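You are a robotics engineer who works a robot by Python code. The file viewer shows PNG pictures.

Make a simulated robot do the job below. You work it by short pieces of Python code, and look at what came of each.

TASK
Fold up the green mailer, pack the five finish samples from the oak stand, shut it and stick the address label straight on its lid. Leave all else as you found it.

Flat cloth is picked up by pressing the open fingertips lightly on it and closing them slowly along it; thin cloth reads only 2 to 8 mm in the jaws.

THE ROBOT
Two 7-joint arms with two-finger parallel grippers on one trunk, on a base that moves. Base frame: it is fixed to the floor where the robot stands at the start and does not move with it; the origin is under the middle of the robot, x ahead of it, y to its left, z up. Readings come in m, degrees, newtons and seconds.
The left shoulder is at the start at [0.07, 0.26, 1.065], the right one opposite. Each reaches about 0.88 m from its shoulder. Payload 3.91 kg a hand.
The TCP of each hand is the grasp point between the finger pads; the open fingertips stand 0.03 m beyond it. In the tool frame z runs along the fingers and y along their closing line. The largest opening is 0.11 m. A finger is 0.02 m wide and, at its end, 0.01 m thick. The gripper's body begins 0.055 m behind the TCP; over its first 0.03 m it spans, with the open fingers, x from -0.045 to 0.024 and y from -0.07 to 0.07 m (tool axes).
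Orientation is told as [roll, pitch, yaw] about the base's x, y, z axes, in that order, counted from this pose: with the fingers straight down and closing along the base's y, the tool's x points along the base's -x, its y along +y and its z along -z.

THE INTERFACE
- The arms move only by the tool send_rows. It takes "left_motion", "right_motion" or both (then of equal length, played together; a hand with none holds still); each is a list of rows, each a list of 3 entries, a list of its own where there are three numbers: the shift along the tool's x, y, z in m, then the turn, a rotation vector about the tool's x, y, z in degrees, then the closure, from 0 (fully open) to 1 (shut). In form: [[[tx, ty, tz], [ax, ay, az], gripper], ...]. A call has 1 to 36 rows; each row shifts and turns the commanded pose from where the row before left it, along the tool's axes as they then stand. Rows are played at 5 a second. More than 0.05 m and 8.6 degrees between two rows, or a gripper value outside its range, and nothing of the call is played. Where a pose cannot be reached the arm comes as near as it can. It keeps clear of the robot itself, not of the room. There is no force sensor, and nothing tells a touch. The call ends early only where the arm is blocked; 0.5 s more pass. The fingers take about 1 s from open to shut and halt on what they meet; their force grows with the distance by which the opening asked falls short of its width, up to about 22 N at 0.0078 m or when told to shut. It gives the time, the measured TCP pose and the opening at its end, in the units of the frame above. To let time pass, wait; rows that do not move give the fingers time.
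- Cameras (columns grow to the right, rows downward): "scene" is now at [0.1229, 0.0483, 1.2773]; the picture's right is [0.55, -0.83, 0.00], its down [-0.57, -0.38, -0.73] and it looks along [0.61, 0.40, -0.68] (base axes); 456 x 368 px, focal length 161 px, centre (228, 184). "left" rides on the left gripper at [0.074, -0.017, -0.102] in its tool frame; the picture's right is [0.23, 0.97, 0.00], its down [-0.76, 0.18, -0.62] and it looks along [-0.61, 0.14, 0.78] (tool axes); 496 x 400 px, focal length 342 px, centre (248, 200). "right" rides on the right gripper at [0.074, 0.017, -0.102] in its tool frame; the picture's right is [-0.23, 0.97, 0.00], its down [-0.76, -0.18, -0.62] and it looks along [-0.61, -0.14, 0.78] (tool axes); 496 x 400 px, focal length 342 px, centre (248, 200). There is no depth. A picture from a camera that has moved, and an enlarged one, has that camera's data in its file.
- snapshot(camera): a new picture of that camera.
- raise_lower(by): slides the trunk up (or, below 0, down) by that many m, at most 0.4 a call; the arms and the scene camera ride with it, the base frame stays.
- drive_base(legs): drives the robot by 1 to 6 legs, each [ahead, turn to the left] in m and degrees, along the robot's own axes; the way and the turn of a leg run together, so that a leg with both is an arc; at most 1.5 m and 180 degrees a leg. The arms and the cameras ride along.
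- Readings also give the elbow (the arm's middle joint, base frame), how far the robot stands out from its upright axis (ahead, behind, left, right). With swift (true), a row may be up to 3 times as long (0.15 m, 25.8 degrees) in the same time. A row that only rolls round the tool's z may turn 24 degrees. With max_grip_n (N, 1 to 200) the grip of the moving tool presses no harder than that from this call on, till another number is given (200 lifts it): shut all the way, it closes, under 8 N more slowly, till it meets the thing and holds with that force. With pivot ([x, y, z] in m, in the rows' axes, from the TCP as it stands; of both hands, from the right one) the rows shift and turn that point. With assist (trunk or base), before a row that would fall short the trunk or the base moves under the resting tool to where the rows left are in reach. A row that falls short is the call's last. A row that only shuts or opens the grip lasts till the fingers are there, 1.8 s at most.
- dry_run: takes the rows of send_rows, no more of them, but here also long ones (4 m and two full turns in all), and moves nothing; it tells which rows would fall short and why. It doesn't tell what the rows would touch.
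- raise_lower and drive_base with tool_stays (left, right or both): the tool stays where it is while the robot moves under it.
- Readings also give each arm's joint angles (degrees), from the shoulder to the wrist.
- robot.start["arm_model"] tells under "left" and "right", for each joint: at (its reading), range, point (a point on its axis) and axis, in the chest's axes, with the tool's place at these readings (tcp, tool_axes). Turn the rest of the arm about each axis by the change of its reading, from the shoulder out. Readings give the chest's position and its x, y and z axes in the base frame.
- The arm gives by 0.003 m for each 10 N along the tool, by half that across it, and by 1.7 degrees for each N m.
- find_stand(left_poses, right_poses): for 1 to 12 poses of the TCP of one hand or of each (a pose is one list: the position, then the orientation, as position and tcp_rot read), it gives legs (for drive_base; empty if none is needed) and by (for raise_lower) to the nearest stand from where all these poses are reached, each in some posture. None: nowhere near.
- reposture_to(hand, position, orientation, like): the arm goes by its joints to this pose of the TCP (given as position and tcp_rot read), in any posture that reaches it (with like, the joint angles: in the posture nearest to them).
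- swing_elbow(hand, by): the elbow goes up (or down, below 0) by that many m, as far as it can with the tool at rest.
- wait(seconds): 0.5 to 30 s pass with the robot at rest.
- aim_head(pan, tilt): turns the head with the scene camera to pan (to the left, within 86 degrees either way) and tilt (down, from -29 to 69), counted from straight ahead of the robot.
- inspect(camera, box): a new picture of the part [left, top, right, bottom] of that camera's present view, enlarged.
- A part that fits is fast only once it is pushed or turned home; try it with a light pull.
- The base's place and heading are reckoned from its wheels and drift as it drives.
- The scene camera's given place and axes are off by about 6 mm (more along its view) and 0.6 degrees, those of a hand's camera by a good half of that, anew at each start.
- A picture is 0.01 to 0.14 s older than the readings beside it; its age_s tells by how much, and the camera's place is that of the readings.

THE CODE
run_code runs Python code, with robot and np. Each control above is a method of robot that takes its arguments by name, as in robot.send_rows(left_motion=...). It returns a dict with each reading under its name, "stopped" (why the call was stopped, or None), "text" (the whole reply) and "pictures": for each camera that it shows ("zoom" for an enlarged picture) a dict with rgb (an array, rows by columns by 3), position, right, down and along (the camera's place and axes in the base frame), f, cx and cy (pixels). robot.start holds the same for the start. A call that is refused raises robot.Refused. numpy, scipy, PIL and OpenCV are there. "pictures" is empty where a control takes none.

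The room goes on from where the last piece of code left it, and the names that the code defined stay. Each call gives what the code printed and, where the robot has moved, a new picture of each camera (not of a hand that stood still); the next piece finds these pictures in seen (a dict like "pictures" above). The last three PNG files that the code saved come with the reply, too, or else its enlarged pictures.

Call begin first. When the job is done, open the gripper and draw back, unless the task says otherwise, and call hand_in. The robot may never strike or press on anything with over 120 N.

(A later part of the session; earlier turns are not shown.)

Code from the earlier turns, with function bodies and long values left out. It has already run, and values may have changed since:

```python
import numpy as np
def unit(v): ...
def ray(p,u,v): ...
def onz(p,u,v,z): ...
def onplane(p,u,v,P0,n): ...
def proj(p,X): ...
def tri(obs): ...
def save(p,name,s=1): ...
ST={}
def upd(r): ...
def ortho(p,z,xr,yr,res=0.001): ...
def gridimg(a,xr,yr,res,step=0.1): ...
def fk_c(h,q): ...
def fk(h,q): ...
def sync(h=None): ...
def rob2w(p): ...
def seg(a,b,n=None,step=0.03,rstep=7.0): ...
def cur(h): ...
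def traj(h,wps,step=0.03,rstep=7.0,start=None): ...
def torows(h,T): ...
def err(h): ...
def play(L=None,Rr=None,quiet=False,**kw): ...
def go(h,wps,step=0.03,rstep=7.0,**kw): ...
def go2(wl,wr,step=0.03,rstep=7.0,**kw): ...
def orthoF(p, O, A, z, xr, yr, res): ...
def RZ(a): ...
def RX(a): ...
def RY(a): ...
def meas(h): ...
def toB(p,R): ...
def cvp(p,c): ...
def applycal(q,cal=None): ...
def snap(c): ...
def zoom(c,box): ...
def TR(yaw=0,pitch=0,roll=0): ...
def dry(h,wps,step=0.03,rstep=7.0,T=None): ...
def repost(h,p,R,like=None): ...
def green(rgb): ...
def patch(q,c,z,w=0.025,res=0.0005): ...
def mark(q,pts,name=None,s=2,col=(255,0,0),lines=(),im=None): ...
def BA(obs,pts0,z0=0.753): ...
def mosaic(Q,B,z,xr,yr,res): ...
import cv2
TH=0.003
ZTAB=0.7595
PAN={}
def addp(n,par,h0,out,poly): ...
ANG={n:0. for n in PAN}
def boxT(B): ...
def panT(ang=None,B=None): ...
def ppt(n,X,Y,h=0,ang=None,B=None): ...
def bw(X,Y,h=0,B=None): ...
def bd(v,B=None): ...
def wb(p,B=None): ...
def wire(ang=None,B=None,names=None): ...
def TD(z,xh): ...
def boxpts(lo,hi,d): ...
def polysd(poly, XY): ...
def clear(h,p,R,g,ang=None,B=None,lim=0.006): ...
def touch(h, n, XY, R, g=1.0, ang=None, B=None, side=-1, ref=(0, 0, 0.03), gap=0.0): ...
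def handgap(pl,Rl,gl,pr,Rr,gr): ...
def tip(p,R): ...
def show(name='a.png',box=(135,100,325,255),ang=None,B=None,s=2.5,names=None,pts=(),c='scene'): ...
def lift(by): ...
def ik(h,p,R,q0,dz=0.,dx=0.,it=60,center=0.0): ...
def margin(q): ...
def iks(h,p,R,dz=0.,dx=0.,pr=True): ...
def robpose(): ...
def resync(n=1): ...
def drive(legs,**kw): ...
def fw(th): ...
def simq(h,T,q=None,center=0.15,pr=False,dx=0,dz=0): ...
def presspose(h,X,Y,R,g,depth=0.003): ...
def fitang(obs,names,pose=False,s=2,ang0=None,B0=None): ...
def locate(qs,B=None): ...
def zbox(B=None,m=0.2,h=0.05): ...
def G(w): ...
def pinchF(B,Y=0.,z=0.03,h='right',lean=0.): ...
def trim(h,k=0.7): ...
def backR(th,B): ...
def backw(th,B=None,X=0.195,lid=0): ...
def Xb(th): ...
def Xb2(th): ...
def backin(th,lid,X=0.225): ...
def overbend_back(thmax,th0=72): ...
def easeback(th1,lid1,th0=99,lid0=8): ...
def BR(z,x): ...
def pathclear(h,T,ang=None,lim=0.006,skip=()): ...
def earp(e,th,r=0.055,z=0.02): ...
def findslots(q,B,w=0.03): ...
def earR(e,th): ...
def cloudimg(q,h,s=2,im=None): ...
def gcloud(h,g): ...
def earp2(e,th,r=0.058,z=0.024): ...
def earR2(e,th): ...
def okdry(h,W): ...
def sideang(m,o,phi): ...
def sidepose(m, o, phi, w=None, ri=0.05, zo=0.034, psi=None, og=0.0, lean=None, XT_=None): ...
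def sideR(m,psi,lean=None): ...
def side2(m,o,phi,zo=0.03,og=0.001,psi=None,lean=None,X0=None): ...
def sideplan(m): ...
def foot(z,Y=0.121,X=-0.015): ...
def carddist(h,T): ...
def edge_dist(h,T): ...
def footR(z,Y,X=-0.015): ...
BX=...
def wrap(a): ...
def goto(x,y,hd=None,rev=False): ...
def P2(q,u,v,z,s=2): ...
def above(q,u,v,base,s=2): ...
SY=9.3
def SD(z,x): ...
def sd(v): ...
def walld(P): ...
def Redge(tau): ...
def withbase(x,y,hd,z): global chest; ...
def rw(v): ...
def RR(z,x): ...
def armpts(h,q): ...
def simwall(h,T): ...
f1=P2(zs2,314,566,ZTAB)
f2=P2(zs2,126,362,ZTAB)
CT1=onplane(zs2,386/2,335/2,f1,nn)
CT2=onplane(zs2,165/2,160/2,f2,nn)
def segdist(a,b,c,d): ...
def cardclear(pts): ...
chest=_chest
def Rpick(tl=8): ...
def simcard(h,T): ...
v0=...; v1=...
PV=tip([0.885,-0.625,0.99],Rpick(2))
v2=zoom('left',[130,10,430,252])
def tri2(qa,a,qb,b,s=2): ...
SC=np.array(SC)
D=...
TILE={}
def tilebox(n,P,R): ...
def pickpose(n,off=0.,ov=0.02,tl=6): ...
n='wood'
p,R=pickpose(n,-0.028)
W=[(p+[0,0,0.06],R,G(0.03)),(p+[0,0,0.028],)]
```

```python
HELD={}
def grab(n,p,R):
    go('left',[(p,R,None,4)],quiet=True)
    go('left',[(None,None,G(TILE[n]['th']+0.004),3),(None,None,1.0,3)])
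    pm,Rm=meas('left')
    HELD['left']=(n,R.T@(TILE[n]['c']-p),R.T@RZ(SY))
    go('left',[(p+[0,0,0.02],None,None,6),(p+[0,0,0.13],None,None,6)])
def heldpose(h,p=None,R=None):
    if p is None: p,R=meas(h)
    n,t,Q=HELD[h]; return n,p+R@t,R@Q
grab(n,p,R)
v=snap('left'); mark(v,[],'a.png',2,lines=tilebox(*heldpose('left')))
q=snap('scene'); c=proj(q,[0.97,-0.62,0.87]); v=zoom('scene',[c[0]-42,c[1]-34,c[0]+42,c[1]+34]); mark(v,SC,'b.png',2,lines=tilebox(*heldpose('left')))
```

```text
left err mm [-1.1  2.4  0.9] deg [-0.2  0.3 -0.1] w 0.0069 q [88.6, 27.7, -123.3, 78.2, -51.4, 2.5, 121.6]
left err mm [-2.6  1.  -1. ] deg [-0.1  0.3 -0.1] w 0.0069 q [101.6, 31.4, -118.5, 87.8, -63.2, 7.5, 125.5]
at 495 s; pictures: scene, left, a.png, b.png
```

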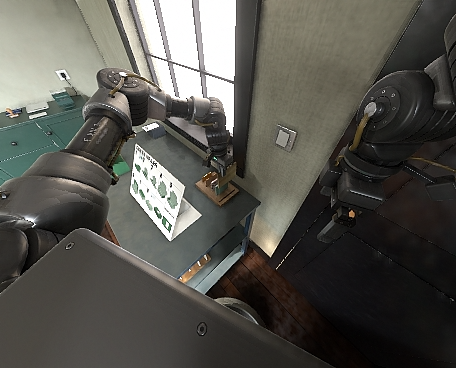

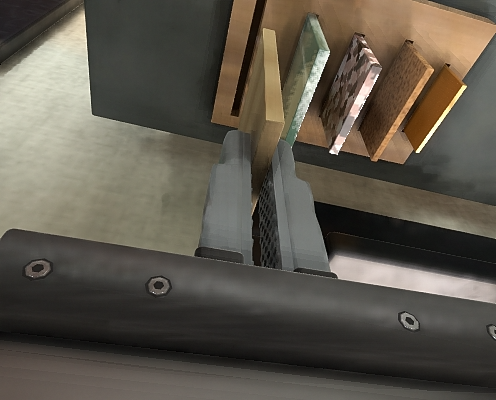

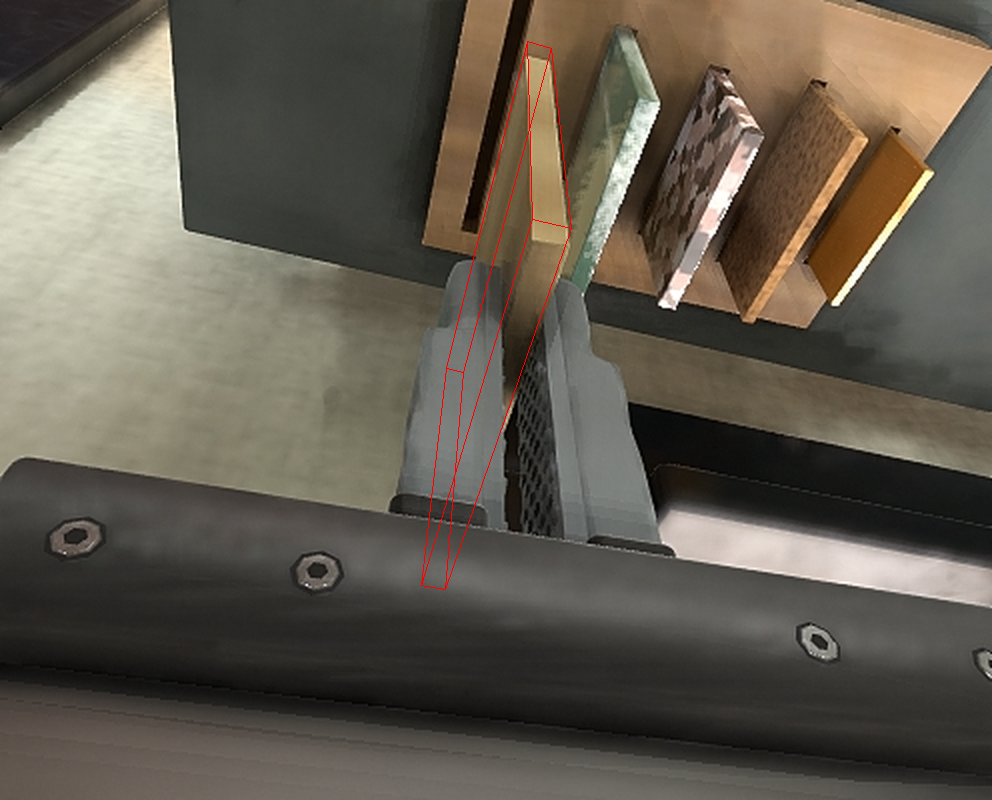

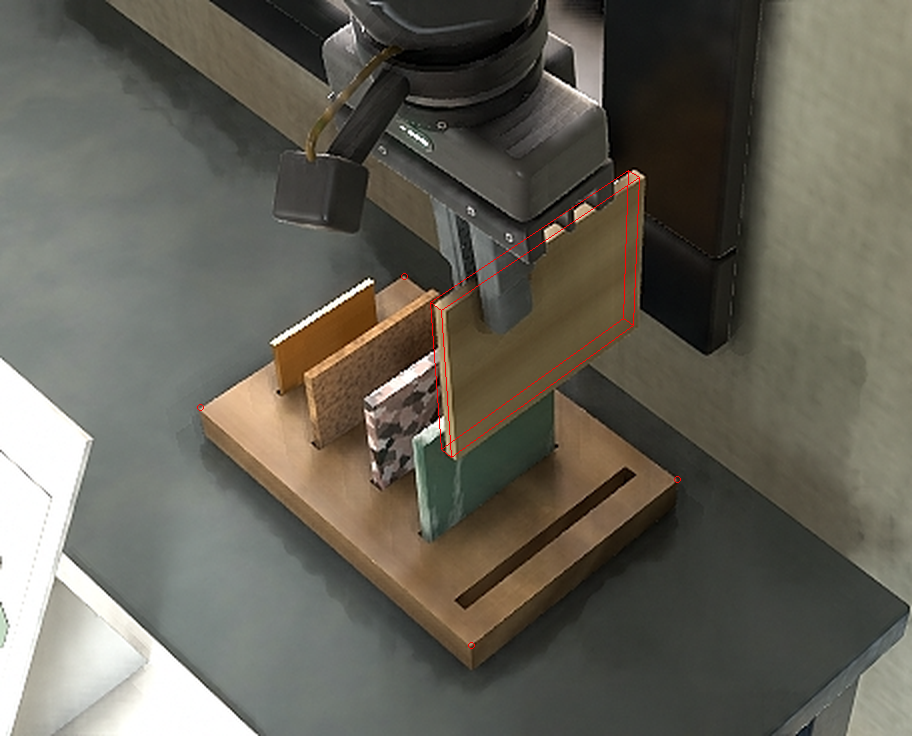

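```python
TILE['wood']['H']=0.094
n_,t_,Q_=HELD['left']; HELD['left']=(n_,t_+Q_@[0.0015,0,0],Q_)
STATION=robpose(); CHZ=chest()[0][2]; SC0=SC.copy(); TILE0={k:dict(v) for k,v in TILE.items()}; print(STATION,CHZ)
def leave_station():
    p,R,g=cur('left')
    W=[([p[0]-0.03,p[1],1.17],),(rw([0.44,0.30,-0.05]),RR([0,0,-1],[-0.6,1,0]))]
    T=traj('left',W); print('leave',simcard('left',T),simwall('left',T),handgap(*T[-1],*cur('right')))
    assert okdry('left',W); go('left',W,step=0.025)
    lift(0.05); print(ST['stands out'])
def to_box():
    drive([[0,-10],[-0.55,0]])
    goto(-0.12,-0.10,8)
leave_station(); to_box()
upd(robot.aim_head(pan=0,tilt=52))
```

```text
(array([ 0.5834, -1.2151,  0.    ]), np.float64(30.30000000000001)) 1.2877
leave (np.float64(0.215), np.float64(0.12), 4, array([ 138.,   41., -117.,  118.,  -80.,   34.,  102.])) (0.105, 4, array([ 138.,   41., -117.,  118.,  -80.,   34.,  102.]), array([ 0.58, -0.65,  1.51])) (274, 'wrist', 'wrist')
left dry: every row is in reach
left err mm [1.7 2.5 0.4] deg [ 0.2  0.1 -0.1] w 0.0069 q [142.2, 39.1, -123.7, 117.8, -74.6, 35.2, 102.4]
left (array([ 0.002 ,  0.0023, -0.0008]), array([0.0961, 0.1754, 0.0362]))
right (array([-0.0022, -0.0012,  0.0009]), array([ 0.051 , -0.086 , -0.1003]))
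[1.9227, 0.5308, 1.3376] None
[0.506, 0.284, 0.557, 0.391]
robot (array([ 0.0764, -1.4052,  0.    ]), np.float64(20.30000000000001)) None
robot (array([-0.0879, -0.0815,  0.    ]), np.float64(7.500000000000014)) None
at 521 s; pictures: scene, right, left
```

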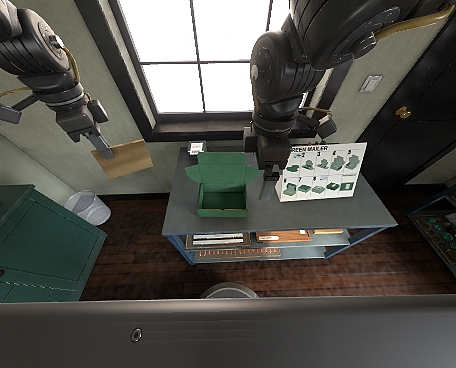

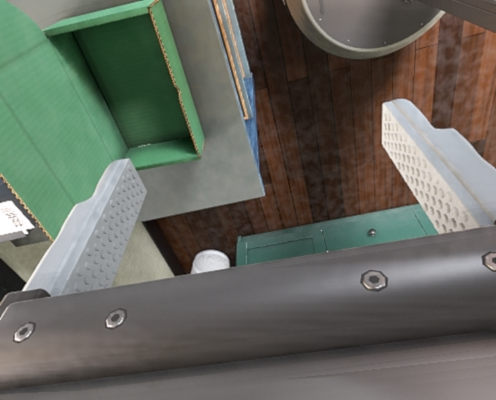

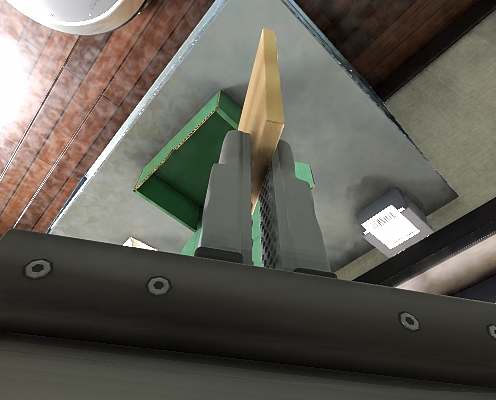

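```python
from scipy.optimize import minimize
def gmask(q):
    a=np.asarray(q['rgb']).astype(np.float32); s=a.sum(-1)+12
    g=(a[...,1]-np.maximum(a[...,0],a[...,2]))/s
    return np.clip((g-0.03)/0.03,0,1)
def render(q,ang,B,shape,ss=2):
    m=np.zeros((shape[0]*ss,shape[1]*ss),np.uint8); T=panT(ang,B)
    for n,pn in PAN.items():
        if n[0] in 'ei': continue
        R,t=T[n]; V=np.vstack([np.c_[pn['poly'],np.full(len(pn['poly']),hh)] for hh in(-TH/2,TH/2)])@R.T+t-q['position']; z=V@q['along']
        uv=np.stack([q['cx']+q['f']*(V@q['right'])/z,q['cy']+q['f']*(V@q['down'])/z],1)
        cv2.fillConvexPoly(m,cv2.convexHull(np.round((uv*ss-0.5)*16).astype(np.int32)),255,cv2.LINE_8,4)
    return cv2.resize(m,(shape[1],shape[0]),interpolation=cv2.INTER_AREA).astype(np.float32)/255
def fitsil(q,B0,names=('lid',),coarse=True):
    M=gmask(q); B0=np.array(B0,float)
    if coarse:
        for _ in range(2):
            Rr=render(q,None,B0,M.shape); n,lab,st,cen=cv2.connectedComponentsWithStats((M>0.5).astype(np.uint8)); k=1+st[1:,4].argmax()
            ys,xs=np.nonzero(Rr>0.5); B0[:2]+=(onz(q,*cen[k],0.88)-onz(q,xs.mean(),ys.mean(),0.88))[:2]
    def un(x): return dict(zip(names,np.array([ANG[n] for n in names])+x[3:])),B0+x[:3]*[.002,.002,1]
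    x=np.zeros(3+len(names))
    for sg,st in((4,0.5),(1.5,0.2)):
        Mb=cv2.GaussianBlur(M,(0,0),sg)
        def res(x): return (cv2.GaussianBlur(render(q,*un(x),M.shape),(0,0),sg)-Mb)[::2,::2].ravel()
        for it in range(5):
            r=res(x); J=np.stack([(res(x+st*e)-res(x-st*e))/(2*st) for e in np.eye(len(x))],1)
            w=1/np.maximum(np.abs(r),0.25); x=x-np.linalg.solve(J.T@(J*w[:,None])+1e-3*np.eye(len(x)),J.T@(w*r))
    a,B=un(x); print('fit',B,a,'mismatch',round(float(np.abs(render(q,a,B,M.shape)-M).sum()/M.sum()),3)); return a,B
def findbox(guess,name='a.png',names=('lid',)):
    q0=snap('scene'); P=np.array([proj(q0,bw(x,y,z,guess)) for x in(-0.15,0.15) for y in(-0.24,0.24) for z in(0,0.3)])
    q=zoom('scene',[*np.maximum(P.min(0),0),*np.minimum(P.max(0),[456,368])]); a,B=fitsil(q,guess,names)
    mark(q,[],name,2,lines=wire(a,B,names=['F','B','oL','oR','lid','tuck','wL','wR'])); return a,B,q
go('right',[(rw([0.37,-0.27,-0.08]),)])
a,B,q=findbox(BX)
```

```text
right err mm [-1.6 -0.2  1.3] deg [ 0.2 -0.1 -0. ] w 0.1096 q [140.8, 42.7, -113.8, 138.3, -70.4, 33.3, 93.4]
fit [0.4997 0.0188 5.8011] {'lid': np.float64(2.2680870250857326)} mismatch 0.031
at 523 s; pictures: scene, right, a.png
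```

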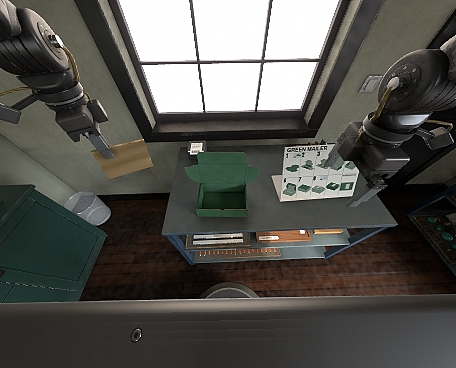

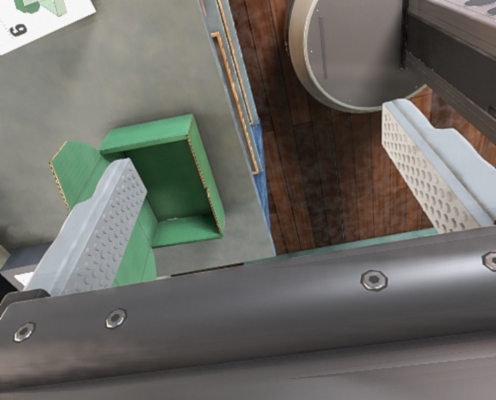

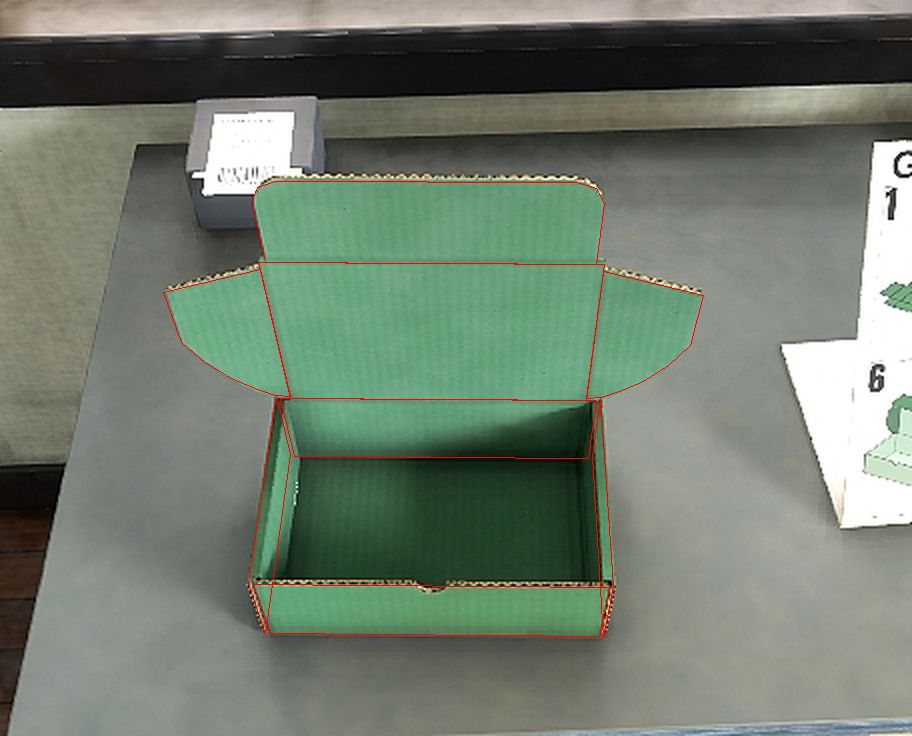

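```python
BX=B.copy(); ANG['lid']=2.
drive([[0.06,0]]); lift(-0.13)
a,B,q=findbox(BX); BX=B+[0.001,0,0]
def handover_poses(n):
    _,t,Q=HELD['left']; Tn=TILE[n]
    # tile frame: x length, y thickness, z toward its top edge (to the left); hand camera on the far side
    Rt=RZ(BX[2])@np.stack([[-1,0,0],[0,0,1],[0,1,0]],1).astype(float)
    ctr=bw(-0.10,0.03,0.19); top=ctr+Rt[:,2]*Tn['H']/2
    Rl=Rt@Q.T; pl=top-Rl@t
    Rr=BR([0,0,-1],[1,0,0]) if n=='wood' else BR([0,0,-1],[0,-1,0])
    pr=tip(ctr+bd([-0.006 if n=='wood' else 0,0,0])-[0,0,Tn['th']/2+0.002],Rr)
    return pl,Rl,pr,Rr,ctr,Rt
pl,Rl,pr,Rr,ctr,Rt=handover_poses('wood'); print(np.linalg.det(Rt),Rl.round(2),handgap(pl,Rl,G(0.007),pr,Rr,0.0))
Wl=[(pl+bd([0,0.10,0.08]),BR([0,-0.5,-0.85],[1,0,0])),(pl,Rl)]
Wr=[(pr+bd([0,-0.10,0.10]),Rr,0.0),(pr+[0,0,0.04],)]
print(simq('left',traj('left',Wl)),simq('right',traj('right',Wr+[(pr,)])),pathclear('left',traj('left',Wl),lim=0.05),pathclear('right',traj('right',Wr+[(pr,)]),lim=0.05))
dry('left',Wl);dry('right',Wr+[(pr,)])
```

```text
robot (array([-0.0212, -0.0723,  0.    ]), np.float64(7.400000000000006)) None
left (array([-0.002 , -0.0004,  0.0027]), array([ 0.0612, -0.0791, -0.0002]))
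right (array([-0.0035, -0.0014,  0.0015]), array([ 0.0131, -0.0991, -0.1003]))
[0.9393, -0.311, 1.2076] None
fit [0.5    0.0187 5.6851] {'lid': np.float64(2.397715105771548)} mismatch 0.071
1.0000000000000004 [[ 1.   -0.   -0.01]
 [-0.01 -0.   -1.  ]
 [-0.    1.   -0.  ]] (18, 'f-', 'f-')
(11, np.float64(0.0), array([ 60.,  48., -90.,  99.,  -5.,  45., -34.])) (7, np.float64(0.0), array([ 112.,  -10., -112.,  100.,  -61.,   18.,   22.])) {'wL': (30.8, 'cam', 26), 'F': (48.5, 'body', 26), 'oL': (50.0, 'body', 26), 'tL': (50.0, 'body', 26)} {}
left dry: every row is in reach
right dry: every row is in reach
at 527 s; pictures: scene, right, left, a.png
```

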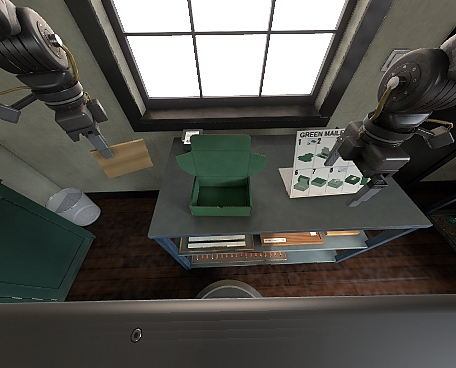

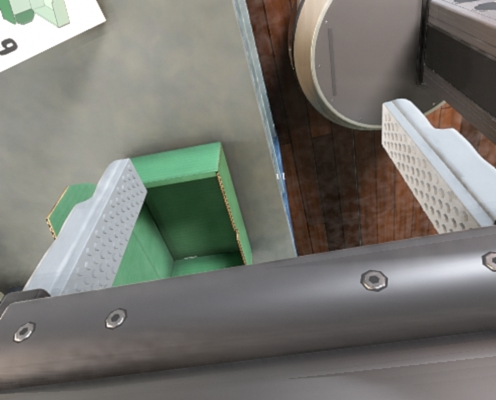

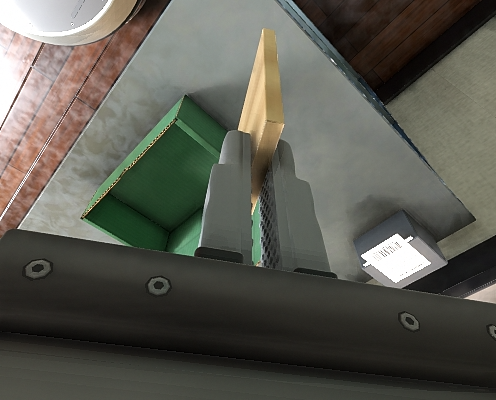

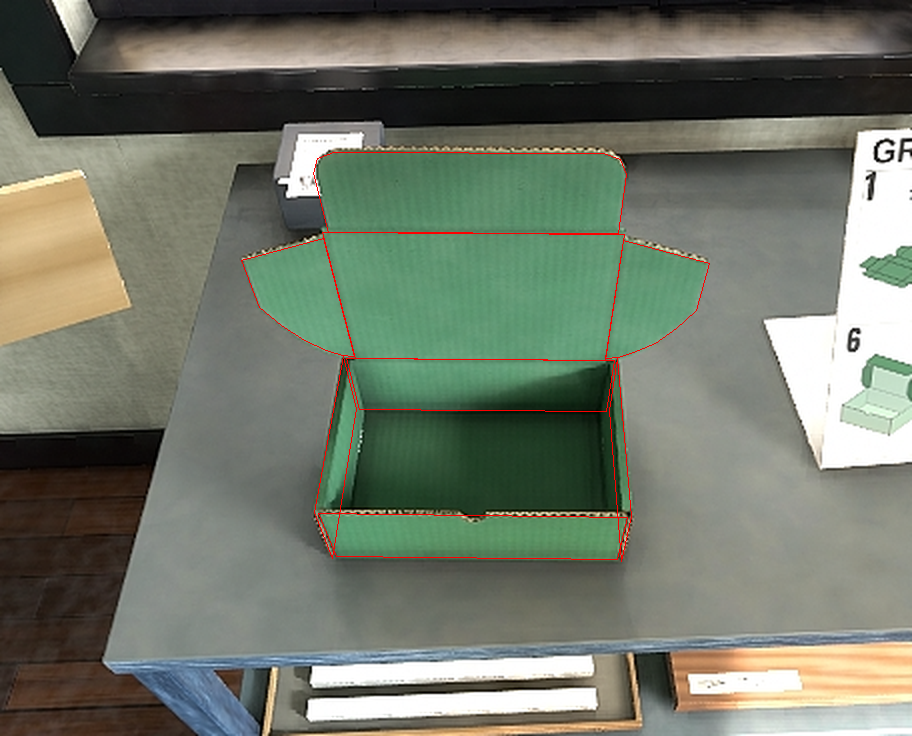

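```python
go('left',Wl); print(trim('left')); go('left',[(pl+[0,0,0.0005],)],quiet=True)
go('right',Wr); print(trim('right')); go('right',[(pr+[0,0,0.025],)])
v=snap('right'); mark(v,[],'a.png',2,lines=tilebox(*heldpose('left')))
q=snap('scene'); c=proj(q,ctr); v=zoom('scene',[c[0]-42,c[1]-40,c[0]+42,c[1]+28]); mark(v,[],'b.png',2,lines=tilebox(*heldpose('left')))
```

```text
left err mm [-2.9 -0.6  0.4] deg [-0.  -0.2  0.2] w 0.0069 q [70.1, 47.0, -109.7, 99.6, 12.7, 44.7, -27.1]
[-2.3 -0.7  0.7]
right err mm [-2.6 -1.6  1. ] deg [-0.1 -0.1  0.2] w 0.1096 q [118.8, -9.6, -110.9, 100.9, -59.3, 23.0, 22.9]
[-2.5 -1.1  0.7]
right err mm [ 0.  -0.1 -0.2] deg [-0.1  0.1  0.1] w 0.1096 q [116.9, -10.1, -112.0, 100.5, -58.9, 21.3, 22.7]
at 539 s; pictures: scene, right, left, a.png, b.png
```

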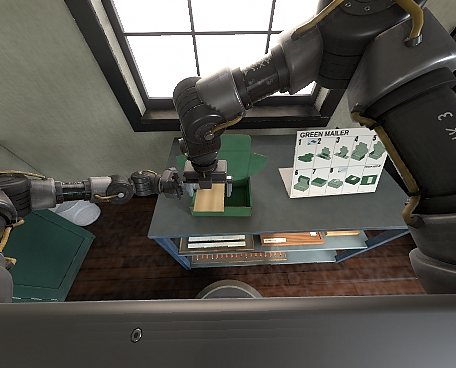

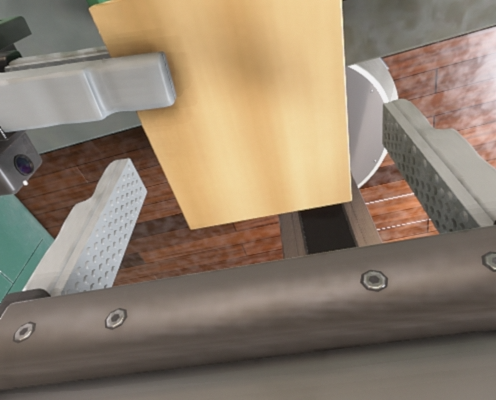

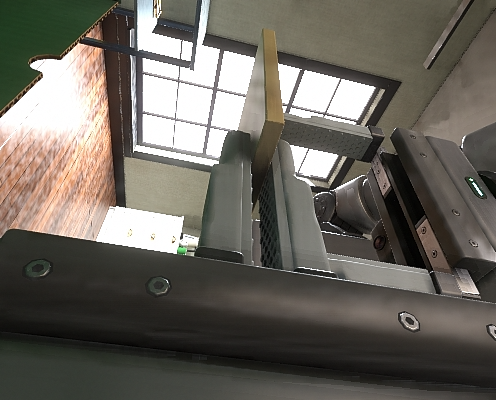

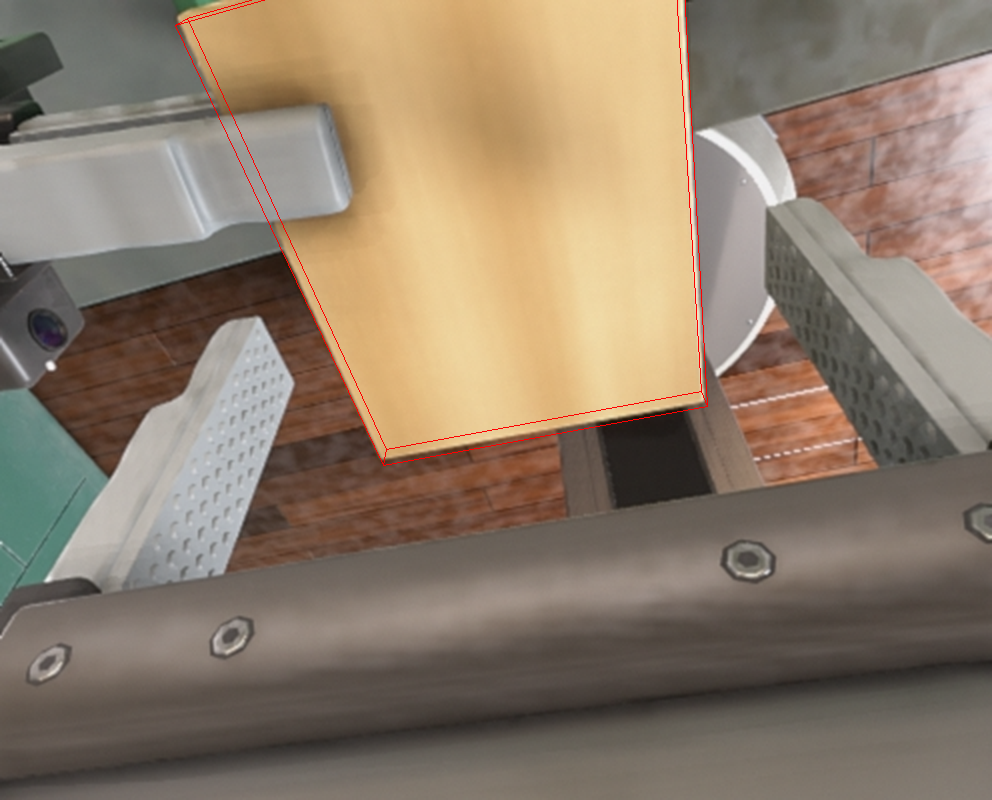

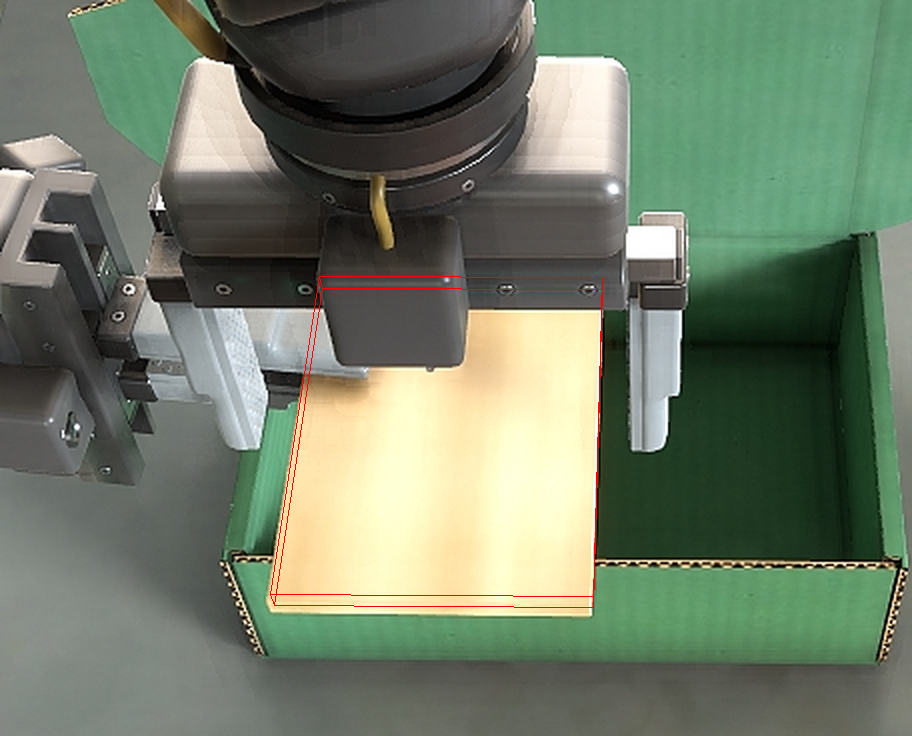

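```python
def take(n,pl,Rl,pr,Rr,ctr,Rt):
    wd=TILE[n]['H'] if n=='wood' else TILE[n]['L']
    go('right',[(pr,None,None,4)],quiet=True)
    go('right',[(None,None,G(wd+0.004),3),(None,None,G(wd-0.010),4)])
    w=ST['right_gripper_width']; assert abs(w-wd)<0.005,w
    HELD['right']=(n,Rr.T@(ctr+Rt[:,2]*TILE[n]['H']/2-pr),Rr.T@Rt)
    go('left',[(None,None,G(0.025),4)],quiet=True)
    go('left',[(pl+bd([0,0.05,0]),None,None,4),(pl+bd([-0.03,0.14,0.06]),)],quiet=True)
take('wood',pl,Rl,pr,Rr,ctr,Rt)
v=snap('right'); mark(v,[],'a.png',2,lines=tilebox(*heldpose('right')))
def placeplan(n,zbase,X=0.001,Y=0.0):
    Rp=BR([0,0,-1],[0,-1,0]); off=0.006 if n=='wood' else 0
    pp=tip(bw(X,Y-off,TH/2+zbase+0.0005),Rp); p,R,g=cur('right')
    return [(tip(bw(-0.07,Y,0.15),Rp),Rp),(pp+[0,0,0.105],),(pp+[0,0,0.02],)],pp,Rp
W,pp,Rp=placeplan('wood',0)
T=traj('right',W+[(pp,)]); print(pathclear('right',T,lim=0.02),simq('right',T)); dry('right',W+[(pp,)])
```

```text
right err mm [-0.5 -2.1  0.4] deg [0.4 0.2 0.3] w 0.095 q [114.0, -10.4, -113.6, 100.4, -58.1, 18.2, 22.5]
{'lid': (9.5, 'body', 15), 'tuck': (9.1, 'body', 15), 'base': (0.5, 'f+', 19), 'B': (18.0, 'body', 19), 'table': (3.5, 'f+', 19)} (13, np.float64(0.0), array([  85.,   -9., -118.,   66.,  -63.,    7.,   79.]))
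right dry: every row is in reach
at 546 s; pictures: scene, right, left, a.png
```

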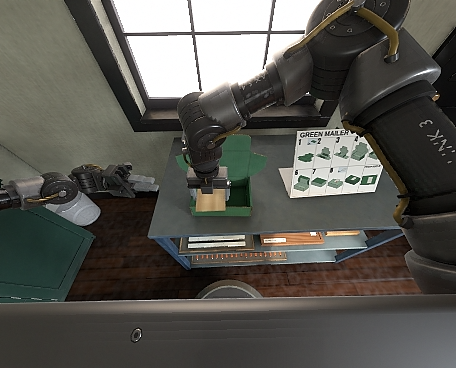

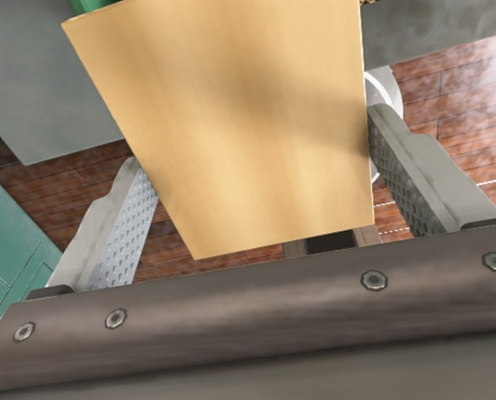

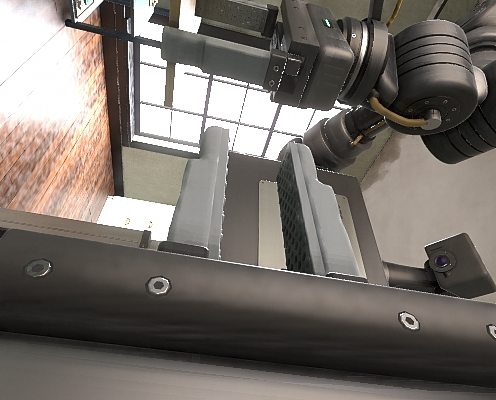

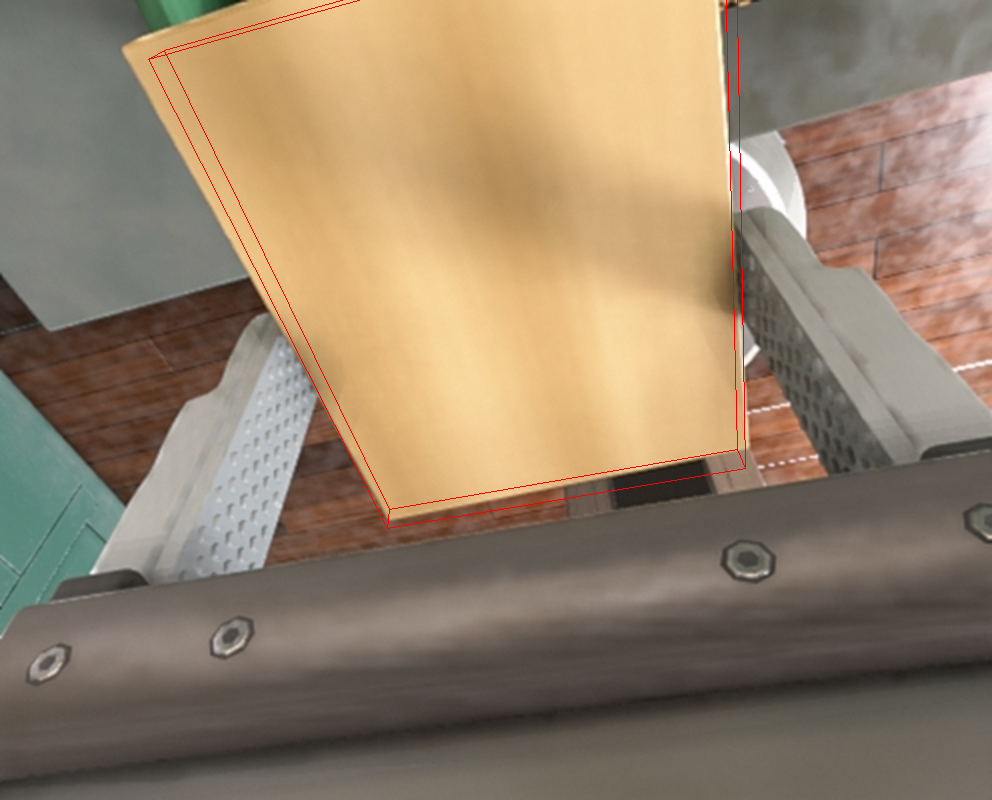

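```python
def place(n,zbase,X=0.0,Y=0.0):
    wd=ST['right_gripper_width']
    W,pp,Rp=placeplan(n,zbase,X,Y)
    assert okdry('right',W+[(pp,)])
    go('right',W[:2],step=0.02,quiet=True); print(trim('right'))
    v=snap('right'); mark(v,[],'a.png',2,lines=wire(names=['F','B','oL','oR','base']))
    go('right',W[2:],step=0.015,quiet=True); print(trim('right'))
    go('right',[(pp+[0,0,0.004],None,None,3),(pp,None,None,2)])
    go('right',[(None,None,G(wd+0.010),4)],quiet=True)
    go('right',[(pp+[0,0,0.03],None,None,4),(pp+[0,0,0.11],),(tip(bw(-0.08,-0.03,0.19),Rp),None,0.0)],quiet=True)
    go('right',[(rw([0.37,-0.27,-0.08]),RR([0,0,-1],[0,-1,0]))]); HELD.pop('right')
    q=zoom('scene',zbox(m=0.17,h=0.1)); mark(q,[],'b.png',2,lines=wire(names=['F','B']))
place('wood',0,X=-0.001)
```

```text
right dry: every row is in reach
[-1.6 -0.6 -2.3]
[ 1.6 -0.8  0.4]
right err mm [-0.3  0.4  2. ] deg [-0.1 -0.   0. ] w 0.095 q [87.0, -9.7, -122.0, 67.6, -59.4, 8.8, 82.1]
right err mm [-3.9  0.2  2.3] deg [ 0.1  0.  -0.1] w 0.1077 q [140.3, 42.4, -112.9, 137.7, -71.4, 33.6, 93.4]
at 561 s; pictures: scene, right, a.png, b.png
```

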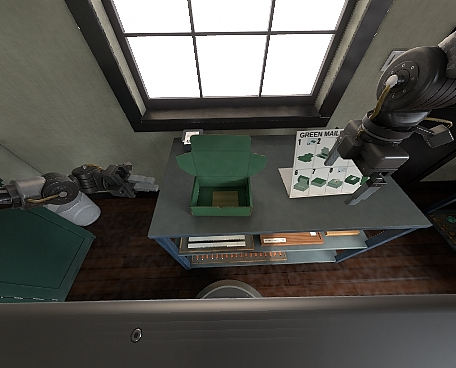

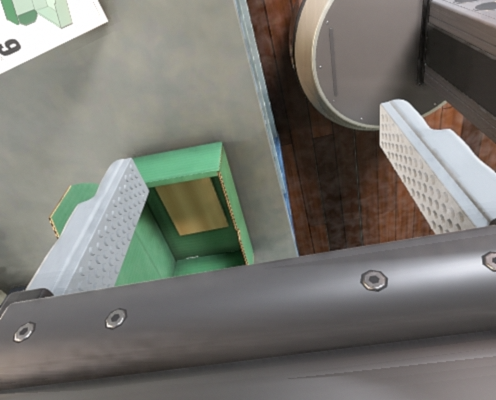

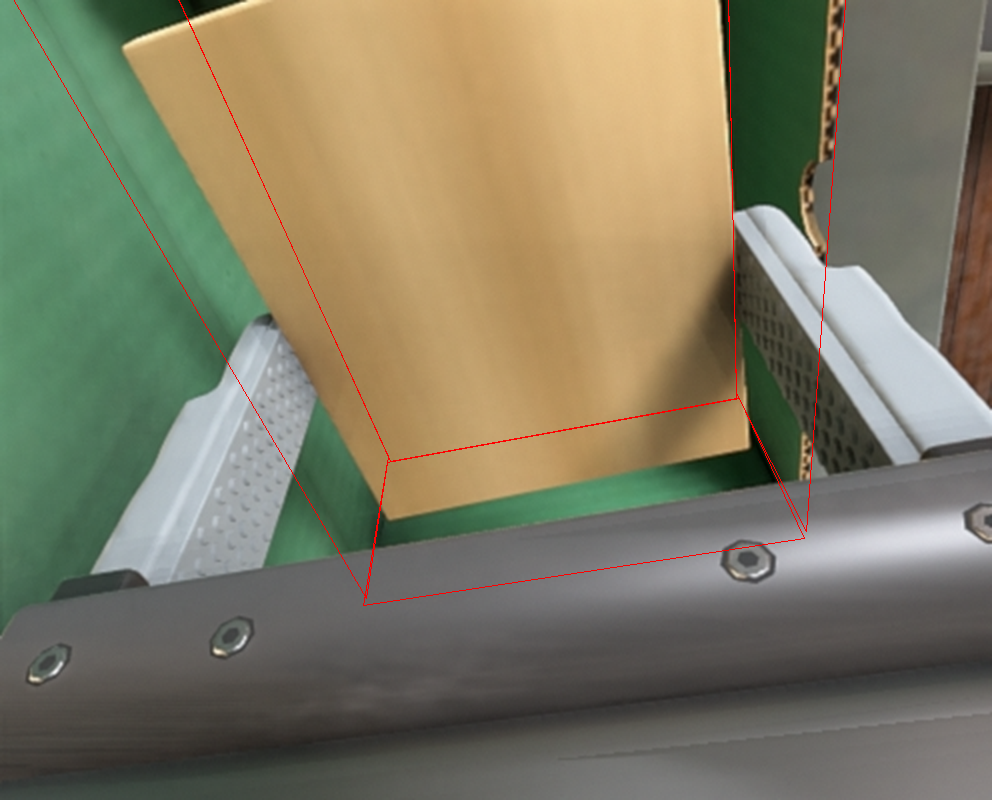

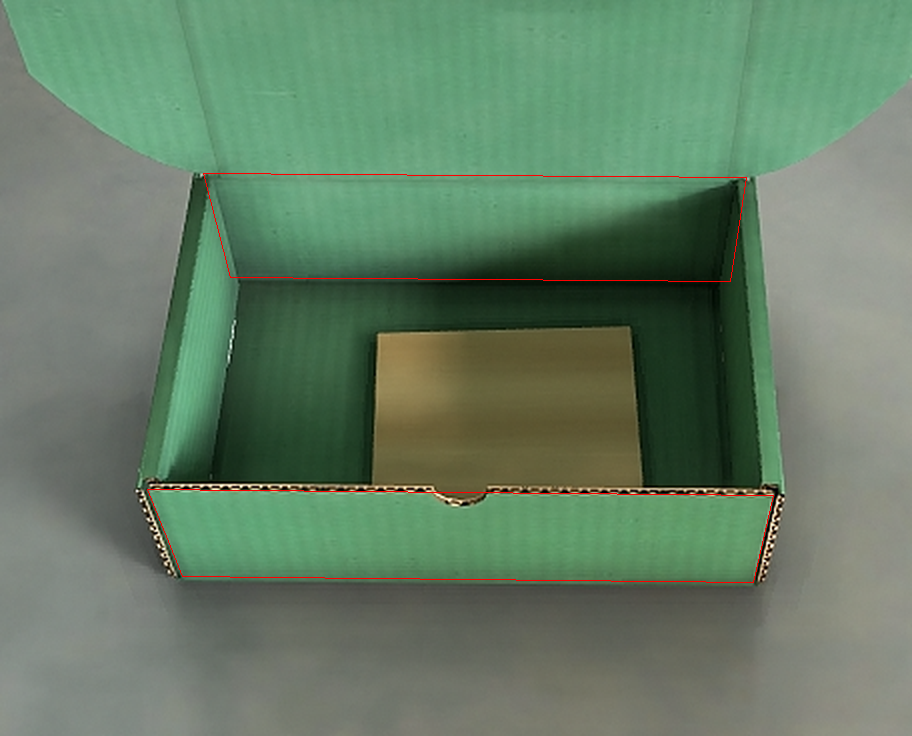

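```python
def TF_from_box():
    yaw=BX[2]+2.5; o=np.array([BX[0],BX[1],0])-RZ(yaw)@[0.161,0.886,0]; return o,yaw
def tf(TFr,x,y): return (TFr[0]+RZ(TFr[1])@[x,y,0])[:2]
def leave_box():
    Wl=[(rw([0.44,0.34,-0.16]),RR([0,-0.3,-1],[0.6,1,0]),G(0.03)),(rw([0.44,0.30,-0.05]),RR([0,0,-1],[-0.6,1,0]))]
    Wr=[(rw([0.37,-0.08,-0.06]),RR([0,0,-1],[0,-1,0]),0.0)]
    assert okdry('left',Wl) and okdry('right',Wr)
    go('left',Wl); go('right',Wr); lift(1.3376-chest()[0][2]); print(ST['stands out'])
def to_way():
    global TFc
    TFc=TF_from_box()
    drive([[-0.06,0]])
    goto(*tf(TFc,-0.47,-0.43),TFc[1]+12)
    upd(robot.aim_head(pan=28,tilt=38))
    q=snap('scene'); P=np.array([proj(q,[*tf(TFc,x,y),ZTAB]) for x in(-0.05,0.72) for y in(-0.06,0.35)])
    q=zoom('scene',[*P.min(0),*P.max(0)]); mark(q,[[*tf(TFc,0,0),ZTAB],[*tf(TFc,0.661,0),ZTAB]],'a.png',2); return q
leave_box(); qw=to_way()
```

```text
left dry: every row is in reach
right dry: every row is in reach
left err mm [ 0.5 -0.1  0.5] deg [ 0.2  0.1 -0.1] w 0.0301 q [144.1, 39.3, -125.1, 118.8, -73.5, 36.1, 102.9]
right err mm [-1.9  2.5  1.8] deg [ 0.1  0.  -0.1] w 0.1077 q [136.7, 13.6, -102.8, 125.1, -60.8, 36.0, 115.8]
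left (array([0.0003, 0.0022, 0.0002]), array([ 0.1405, -0.0161,  0.0362]))
right (array([-0.0012,  0.0009,  0.0007]), array([ 0.1983,  0.0259, -0.1   ]))
[0.939, -0.3105, 1.3387] None
[0.499, 0.284, 0.56, 0.392]
robot (array([-0.0804, -0.0807,  0.    ]), np.float64(7.700000000000017)) None
robot (array([ 0.0619, -1.3861,  0.    ]), np.float64(22.10000000000001)) None
at 589 s; pictures: scene, right, left, a.png
```

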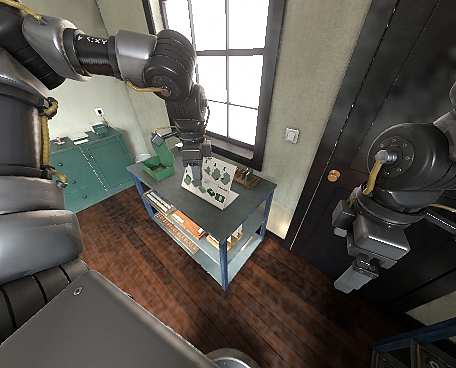

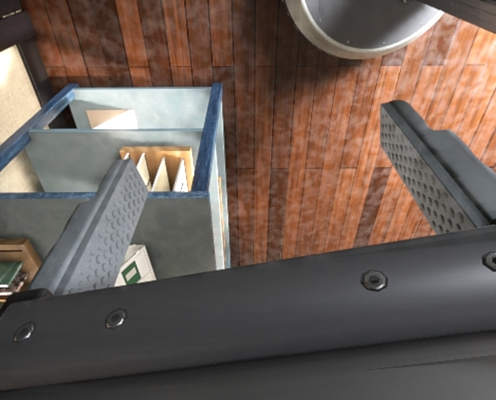

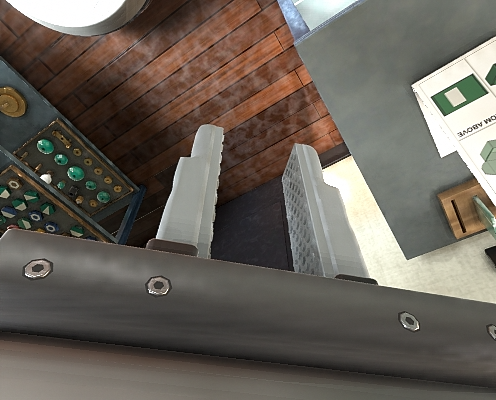

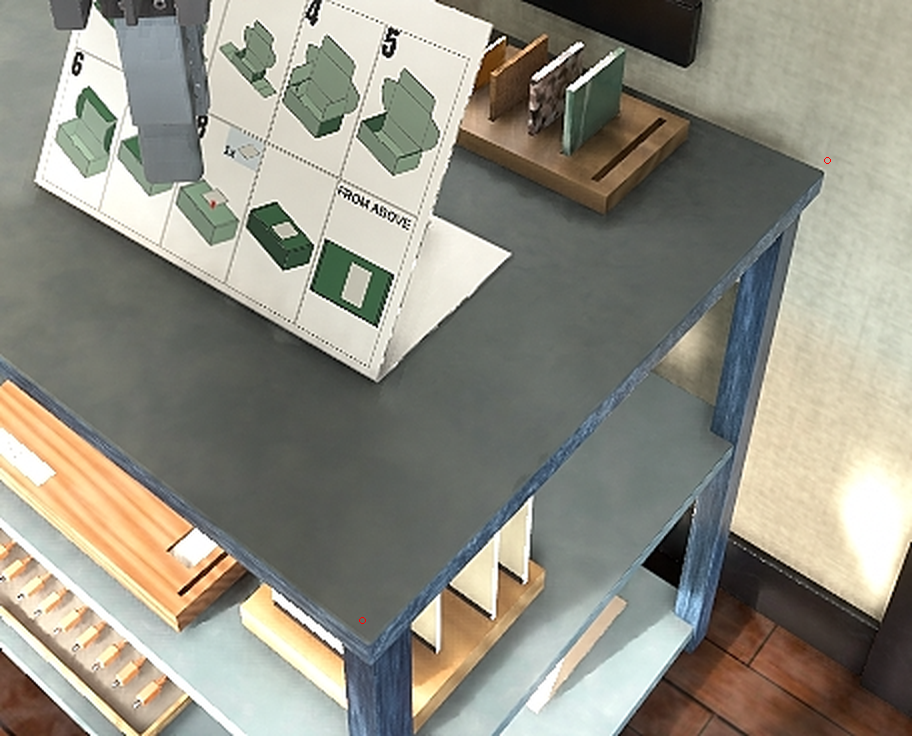

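```python
def rigid(A,Bq):
    A=np.array(A)[:,:2];Bq=np.array(Bq)[:,:2];a=A-A.mean(0);b=Bq-Bq.mean(0)
    th=np.degrees(np.arctan2((a[:,0]*b[:,1]-a[:,1]*b[:,0]).sum(),(a*b).sum())); R=RZ(th); t=np.r_[Bq.mean(0)-R[:2,:2]@A.mean(0),0]
    print('rigid',round(th,2),t,'res',np.round((A@R[:2,:2].T+t[:2]-Bq)*1000,1).tolist()); return th,t
REF=[[1.1222,-0.8043,ZTAB],SC0[0],SC0[3],[0.6259,-0.724,ZTAB],[0.8115,-0.6875,ZTAB]]
CARD0=[CT1.copy(),CT2.copy(),f1.copy(),f2.copy()]
def setmap(th,t):
    global SY,SC,CT1,CT2,f1,f2,WP,MAP
    R=RZ(th); MAP=(th,t); SY=9.3+th; SC=SC0@R.T+t; CT1,CT2,f1,f2=[R@c+t for c in CARD0]; WP=(R@[1.135,-0.807,0]+t)[:2]
    for n in TILE: TILE[n]['c']=R@TILE0[n]['c']+t
def walld(P): return float(((WP-np.array(P)[...,:2])@sd([1,0,0])[:2]).min())
def approach(qw,px):
    pts=[P2(qw,*uv,r[2]) for uv,r in zip(px,REF)]; setmap(*rigid(REF,pts))
    th,t=MAP; S_=RZ(th)@np.array([0.58,-1.218,0])+t; print('target',S_,30.3+th)
    (x,y,_),a=robpose(); b=np.degrees(np.arctan2(S_[1]-y,S_[0]-x)); d=np.hypot(S_[0]-x,S_[1]-y)
    drive([[0,float(wrap(b-a))],[float(d-0.12),0]] if abs(wrap(b-a))>0.4 else [[float(d-0.12),0]])
    goto(S_[0],S_[1],30.3+th)
    lift(1.2877-chest()[0][2]); upd(robot.aim_head(pan=25,tilt=48))
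    W=[(RZ(th)@[0.86,-0.66,1.17]+t,RZ(-25)@Rpick(),G(0.11)),(RZ(th)@PV+t,Rpick(2))]
    T=traj('left',W); c=simcard('left',T); print(c,simwall('left',T),handgap(*T[-1],*cur('right')),'right arm',walld(fk('right',ST['right_joint angles'])[2]))
    assert c[0]>0.11 and c[1]>0.04 and okdry('left',W)
    go('left',W); print(trim('left')); upd(robot.wait(seconds=0.5))
    v=zoom('left',[100,0,460,290]); mark(v,SC,'a.png',2); return v
vs=approach(qw,[(824,171),(606,195),(691,122),(378,381),(512,255)])
```

```text
rigid 0.64 [-0.0218 -0.0032  0.    ] res [[2.7, -0.6], [-1.4, -2.5], [0.2, 1.1], [-0.6, 0.4], [-0.8, 1.5]]
target [ 0.5718 -1.2146  0.    ] 30.941024062257927
robot (array([ 0.4625, -1.2487,  0.    ]), np.float64(18.700000000000017)) None
robot (array([ 0.5753, -1.2161,  0.    ]), np.float64(30.900000000000006)) None
left (array([-0.0003, -0.0008,  0.0002]), array([ 0.0882, -0.0471, -0.0002]))
right (array([ 0.0009,  0.0004, -0.0003]), array([ 0.0515, -0.0857, -0.0003]))
[1.923, 0.5237, 1.2869] None
(np.float64(0.176), np.float64(0.088), 11, array([ 109.,   40., -126.,   93.,  -64.,   12.,  120.])) (0.153, 11, array([ 109.,   40., -126.,   93.,  -64.,   12.,  120.]), array([ 0.64, -0.61,  1.37])) (374, 'wrist', 'bulge') right arm 0.18576129926658214
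left dry: every row is in reach
left err mm [ 1.  -0.4 -1.5] deg [0.1 0.2 0.2] w 0.1098 q [108.0, 40.4, -124.1, 92.8, -65.6, 11.6, 120.2]
[ 1.  -1.3 -1.1]
at 602 s; pictures: scene, right, left, a.png
```

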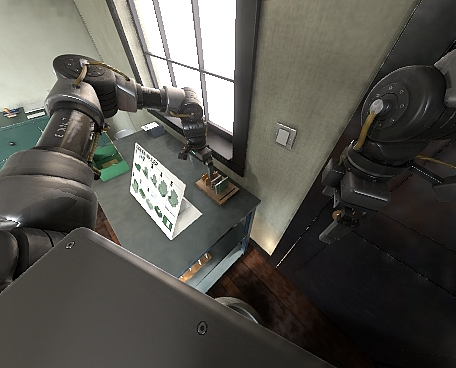

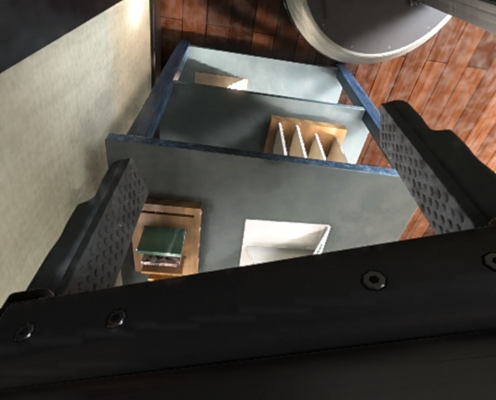

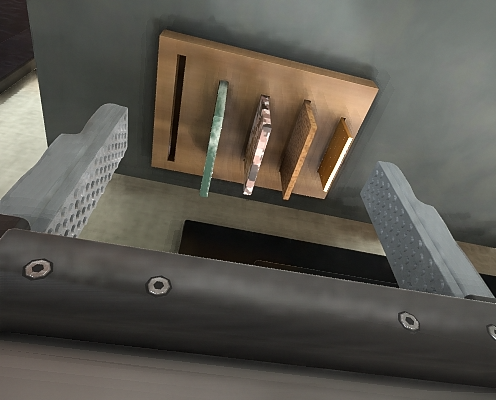

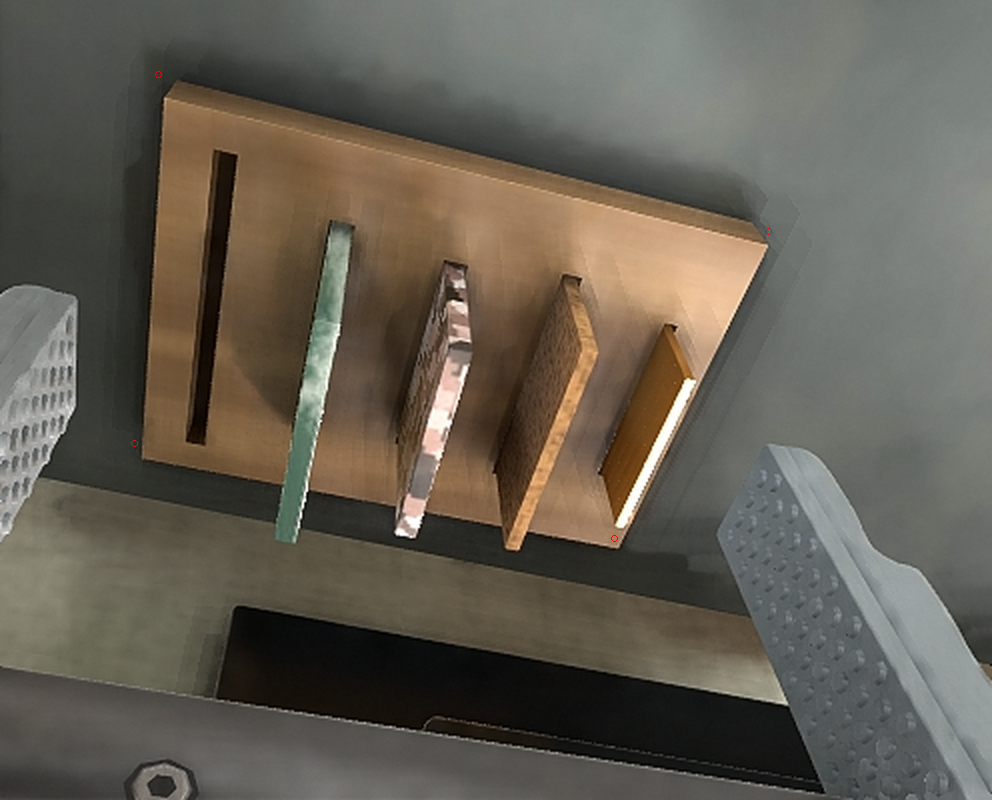

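```python
def pick(n,vs,px):
    setmap(*rigid(SC0,[P2(vs,*uv,0.7795) for uv in px]))
    p,R=pickpose(n,0.0,0.02 if n!='brass' else 0.017)
    W=[(p+[0,0,0.07],R,G(0.03)),(p+[0,0,0.028],)]
    c=simcard('left',traj('left',W+[(p,)])); print(c); assert c[0]>0.11 and okdry('left',W+[(p,)])
    go('left',W,quiet=True); print(trim('left')); go('left',[(p+[0,0,0.027],)],quiet=True)
    v=snap('left'); mark(v,[],'a.png',2,lines=tilebox(n,TILE[n]['c'],RZ(SY)))
    grab(n,p,R)
    v=snap('left'); mark(v,SC,'b.png',2,lines=tilebox(*heldpose('left')))
pick('marble',vs,[(165,98),(769,245),(619,548),(142,459)])
```

```text
rigid 1.22 [-0.0223 -0.009   0.    ] res [[0.1, -0.3], [0.2, 0.1], [-0.0, -0.1], [-0.3, 0.3]]
(np.float64(0.172), np.float64(0.073), 20, array([  85.,   25., -121.,   60.,  -53.,   10.,  110.]))
left dry: every row is in reach
[0.8 0.9 0.9]
left err mm [ 0.1  0.3 -0.1] deg [0.2 0.  0.1] w 0.0075 q [86.4, 23.9, -125.4, 61.0, -49.8, 11.4, 113.3]
left err mm [-0.   0.7  1. ] deg [0.2 0.  0.2] w 0.0075 q [102.1, 28.0, -124.1, 73.2, -60.0, 15.2, 117.3]
at 611 s; pictures: scene, left, a.png, b.png
```

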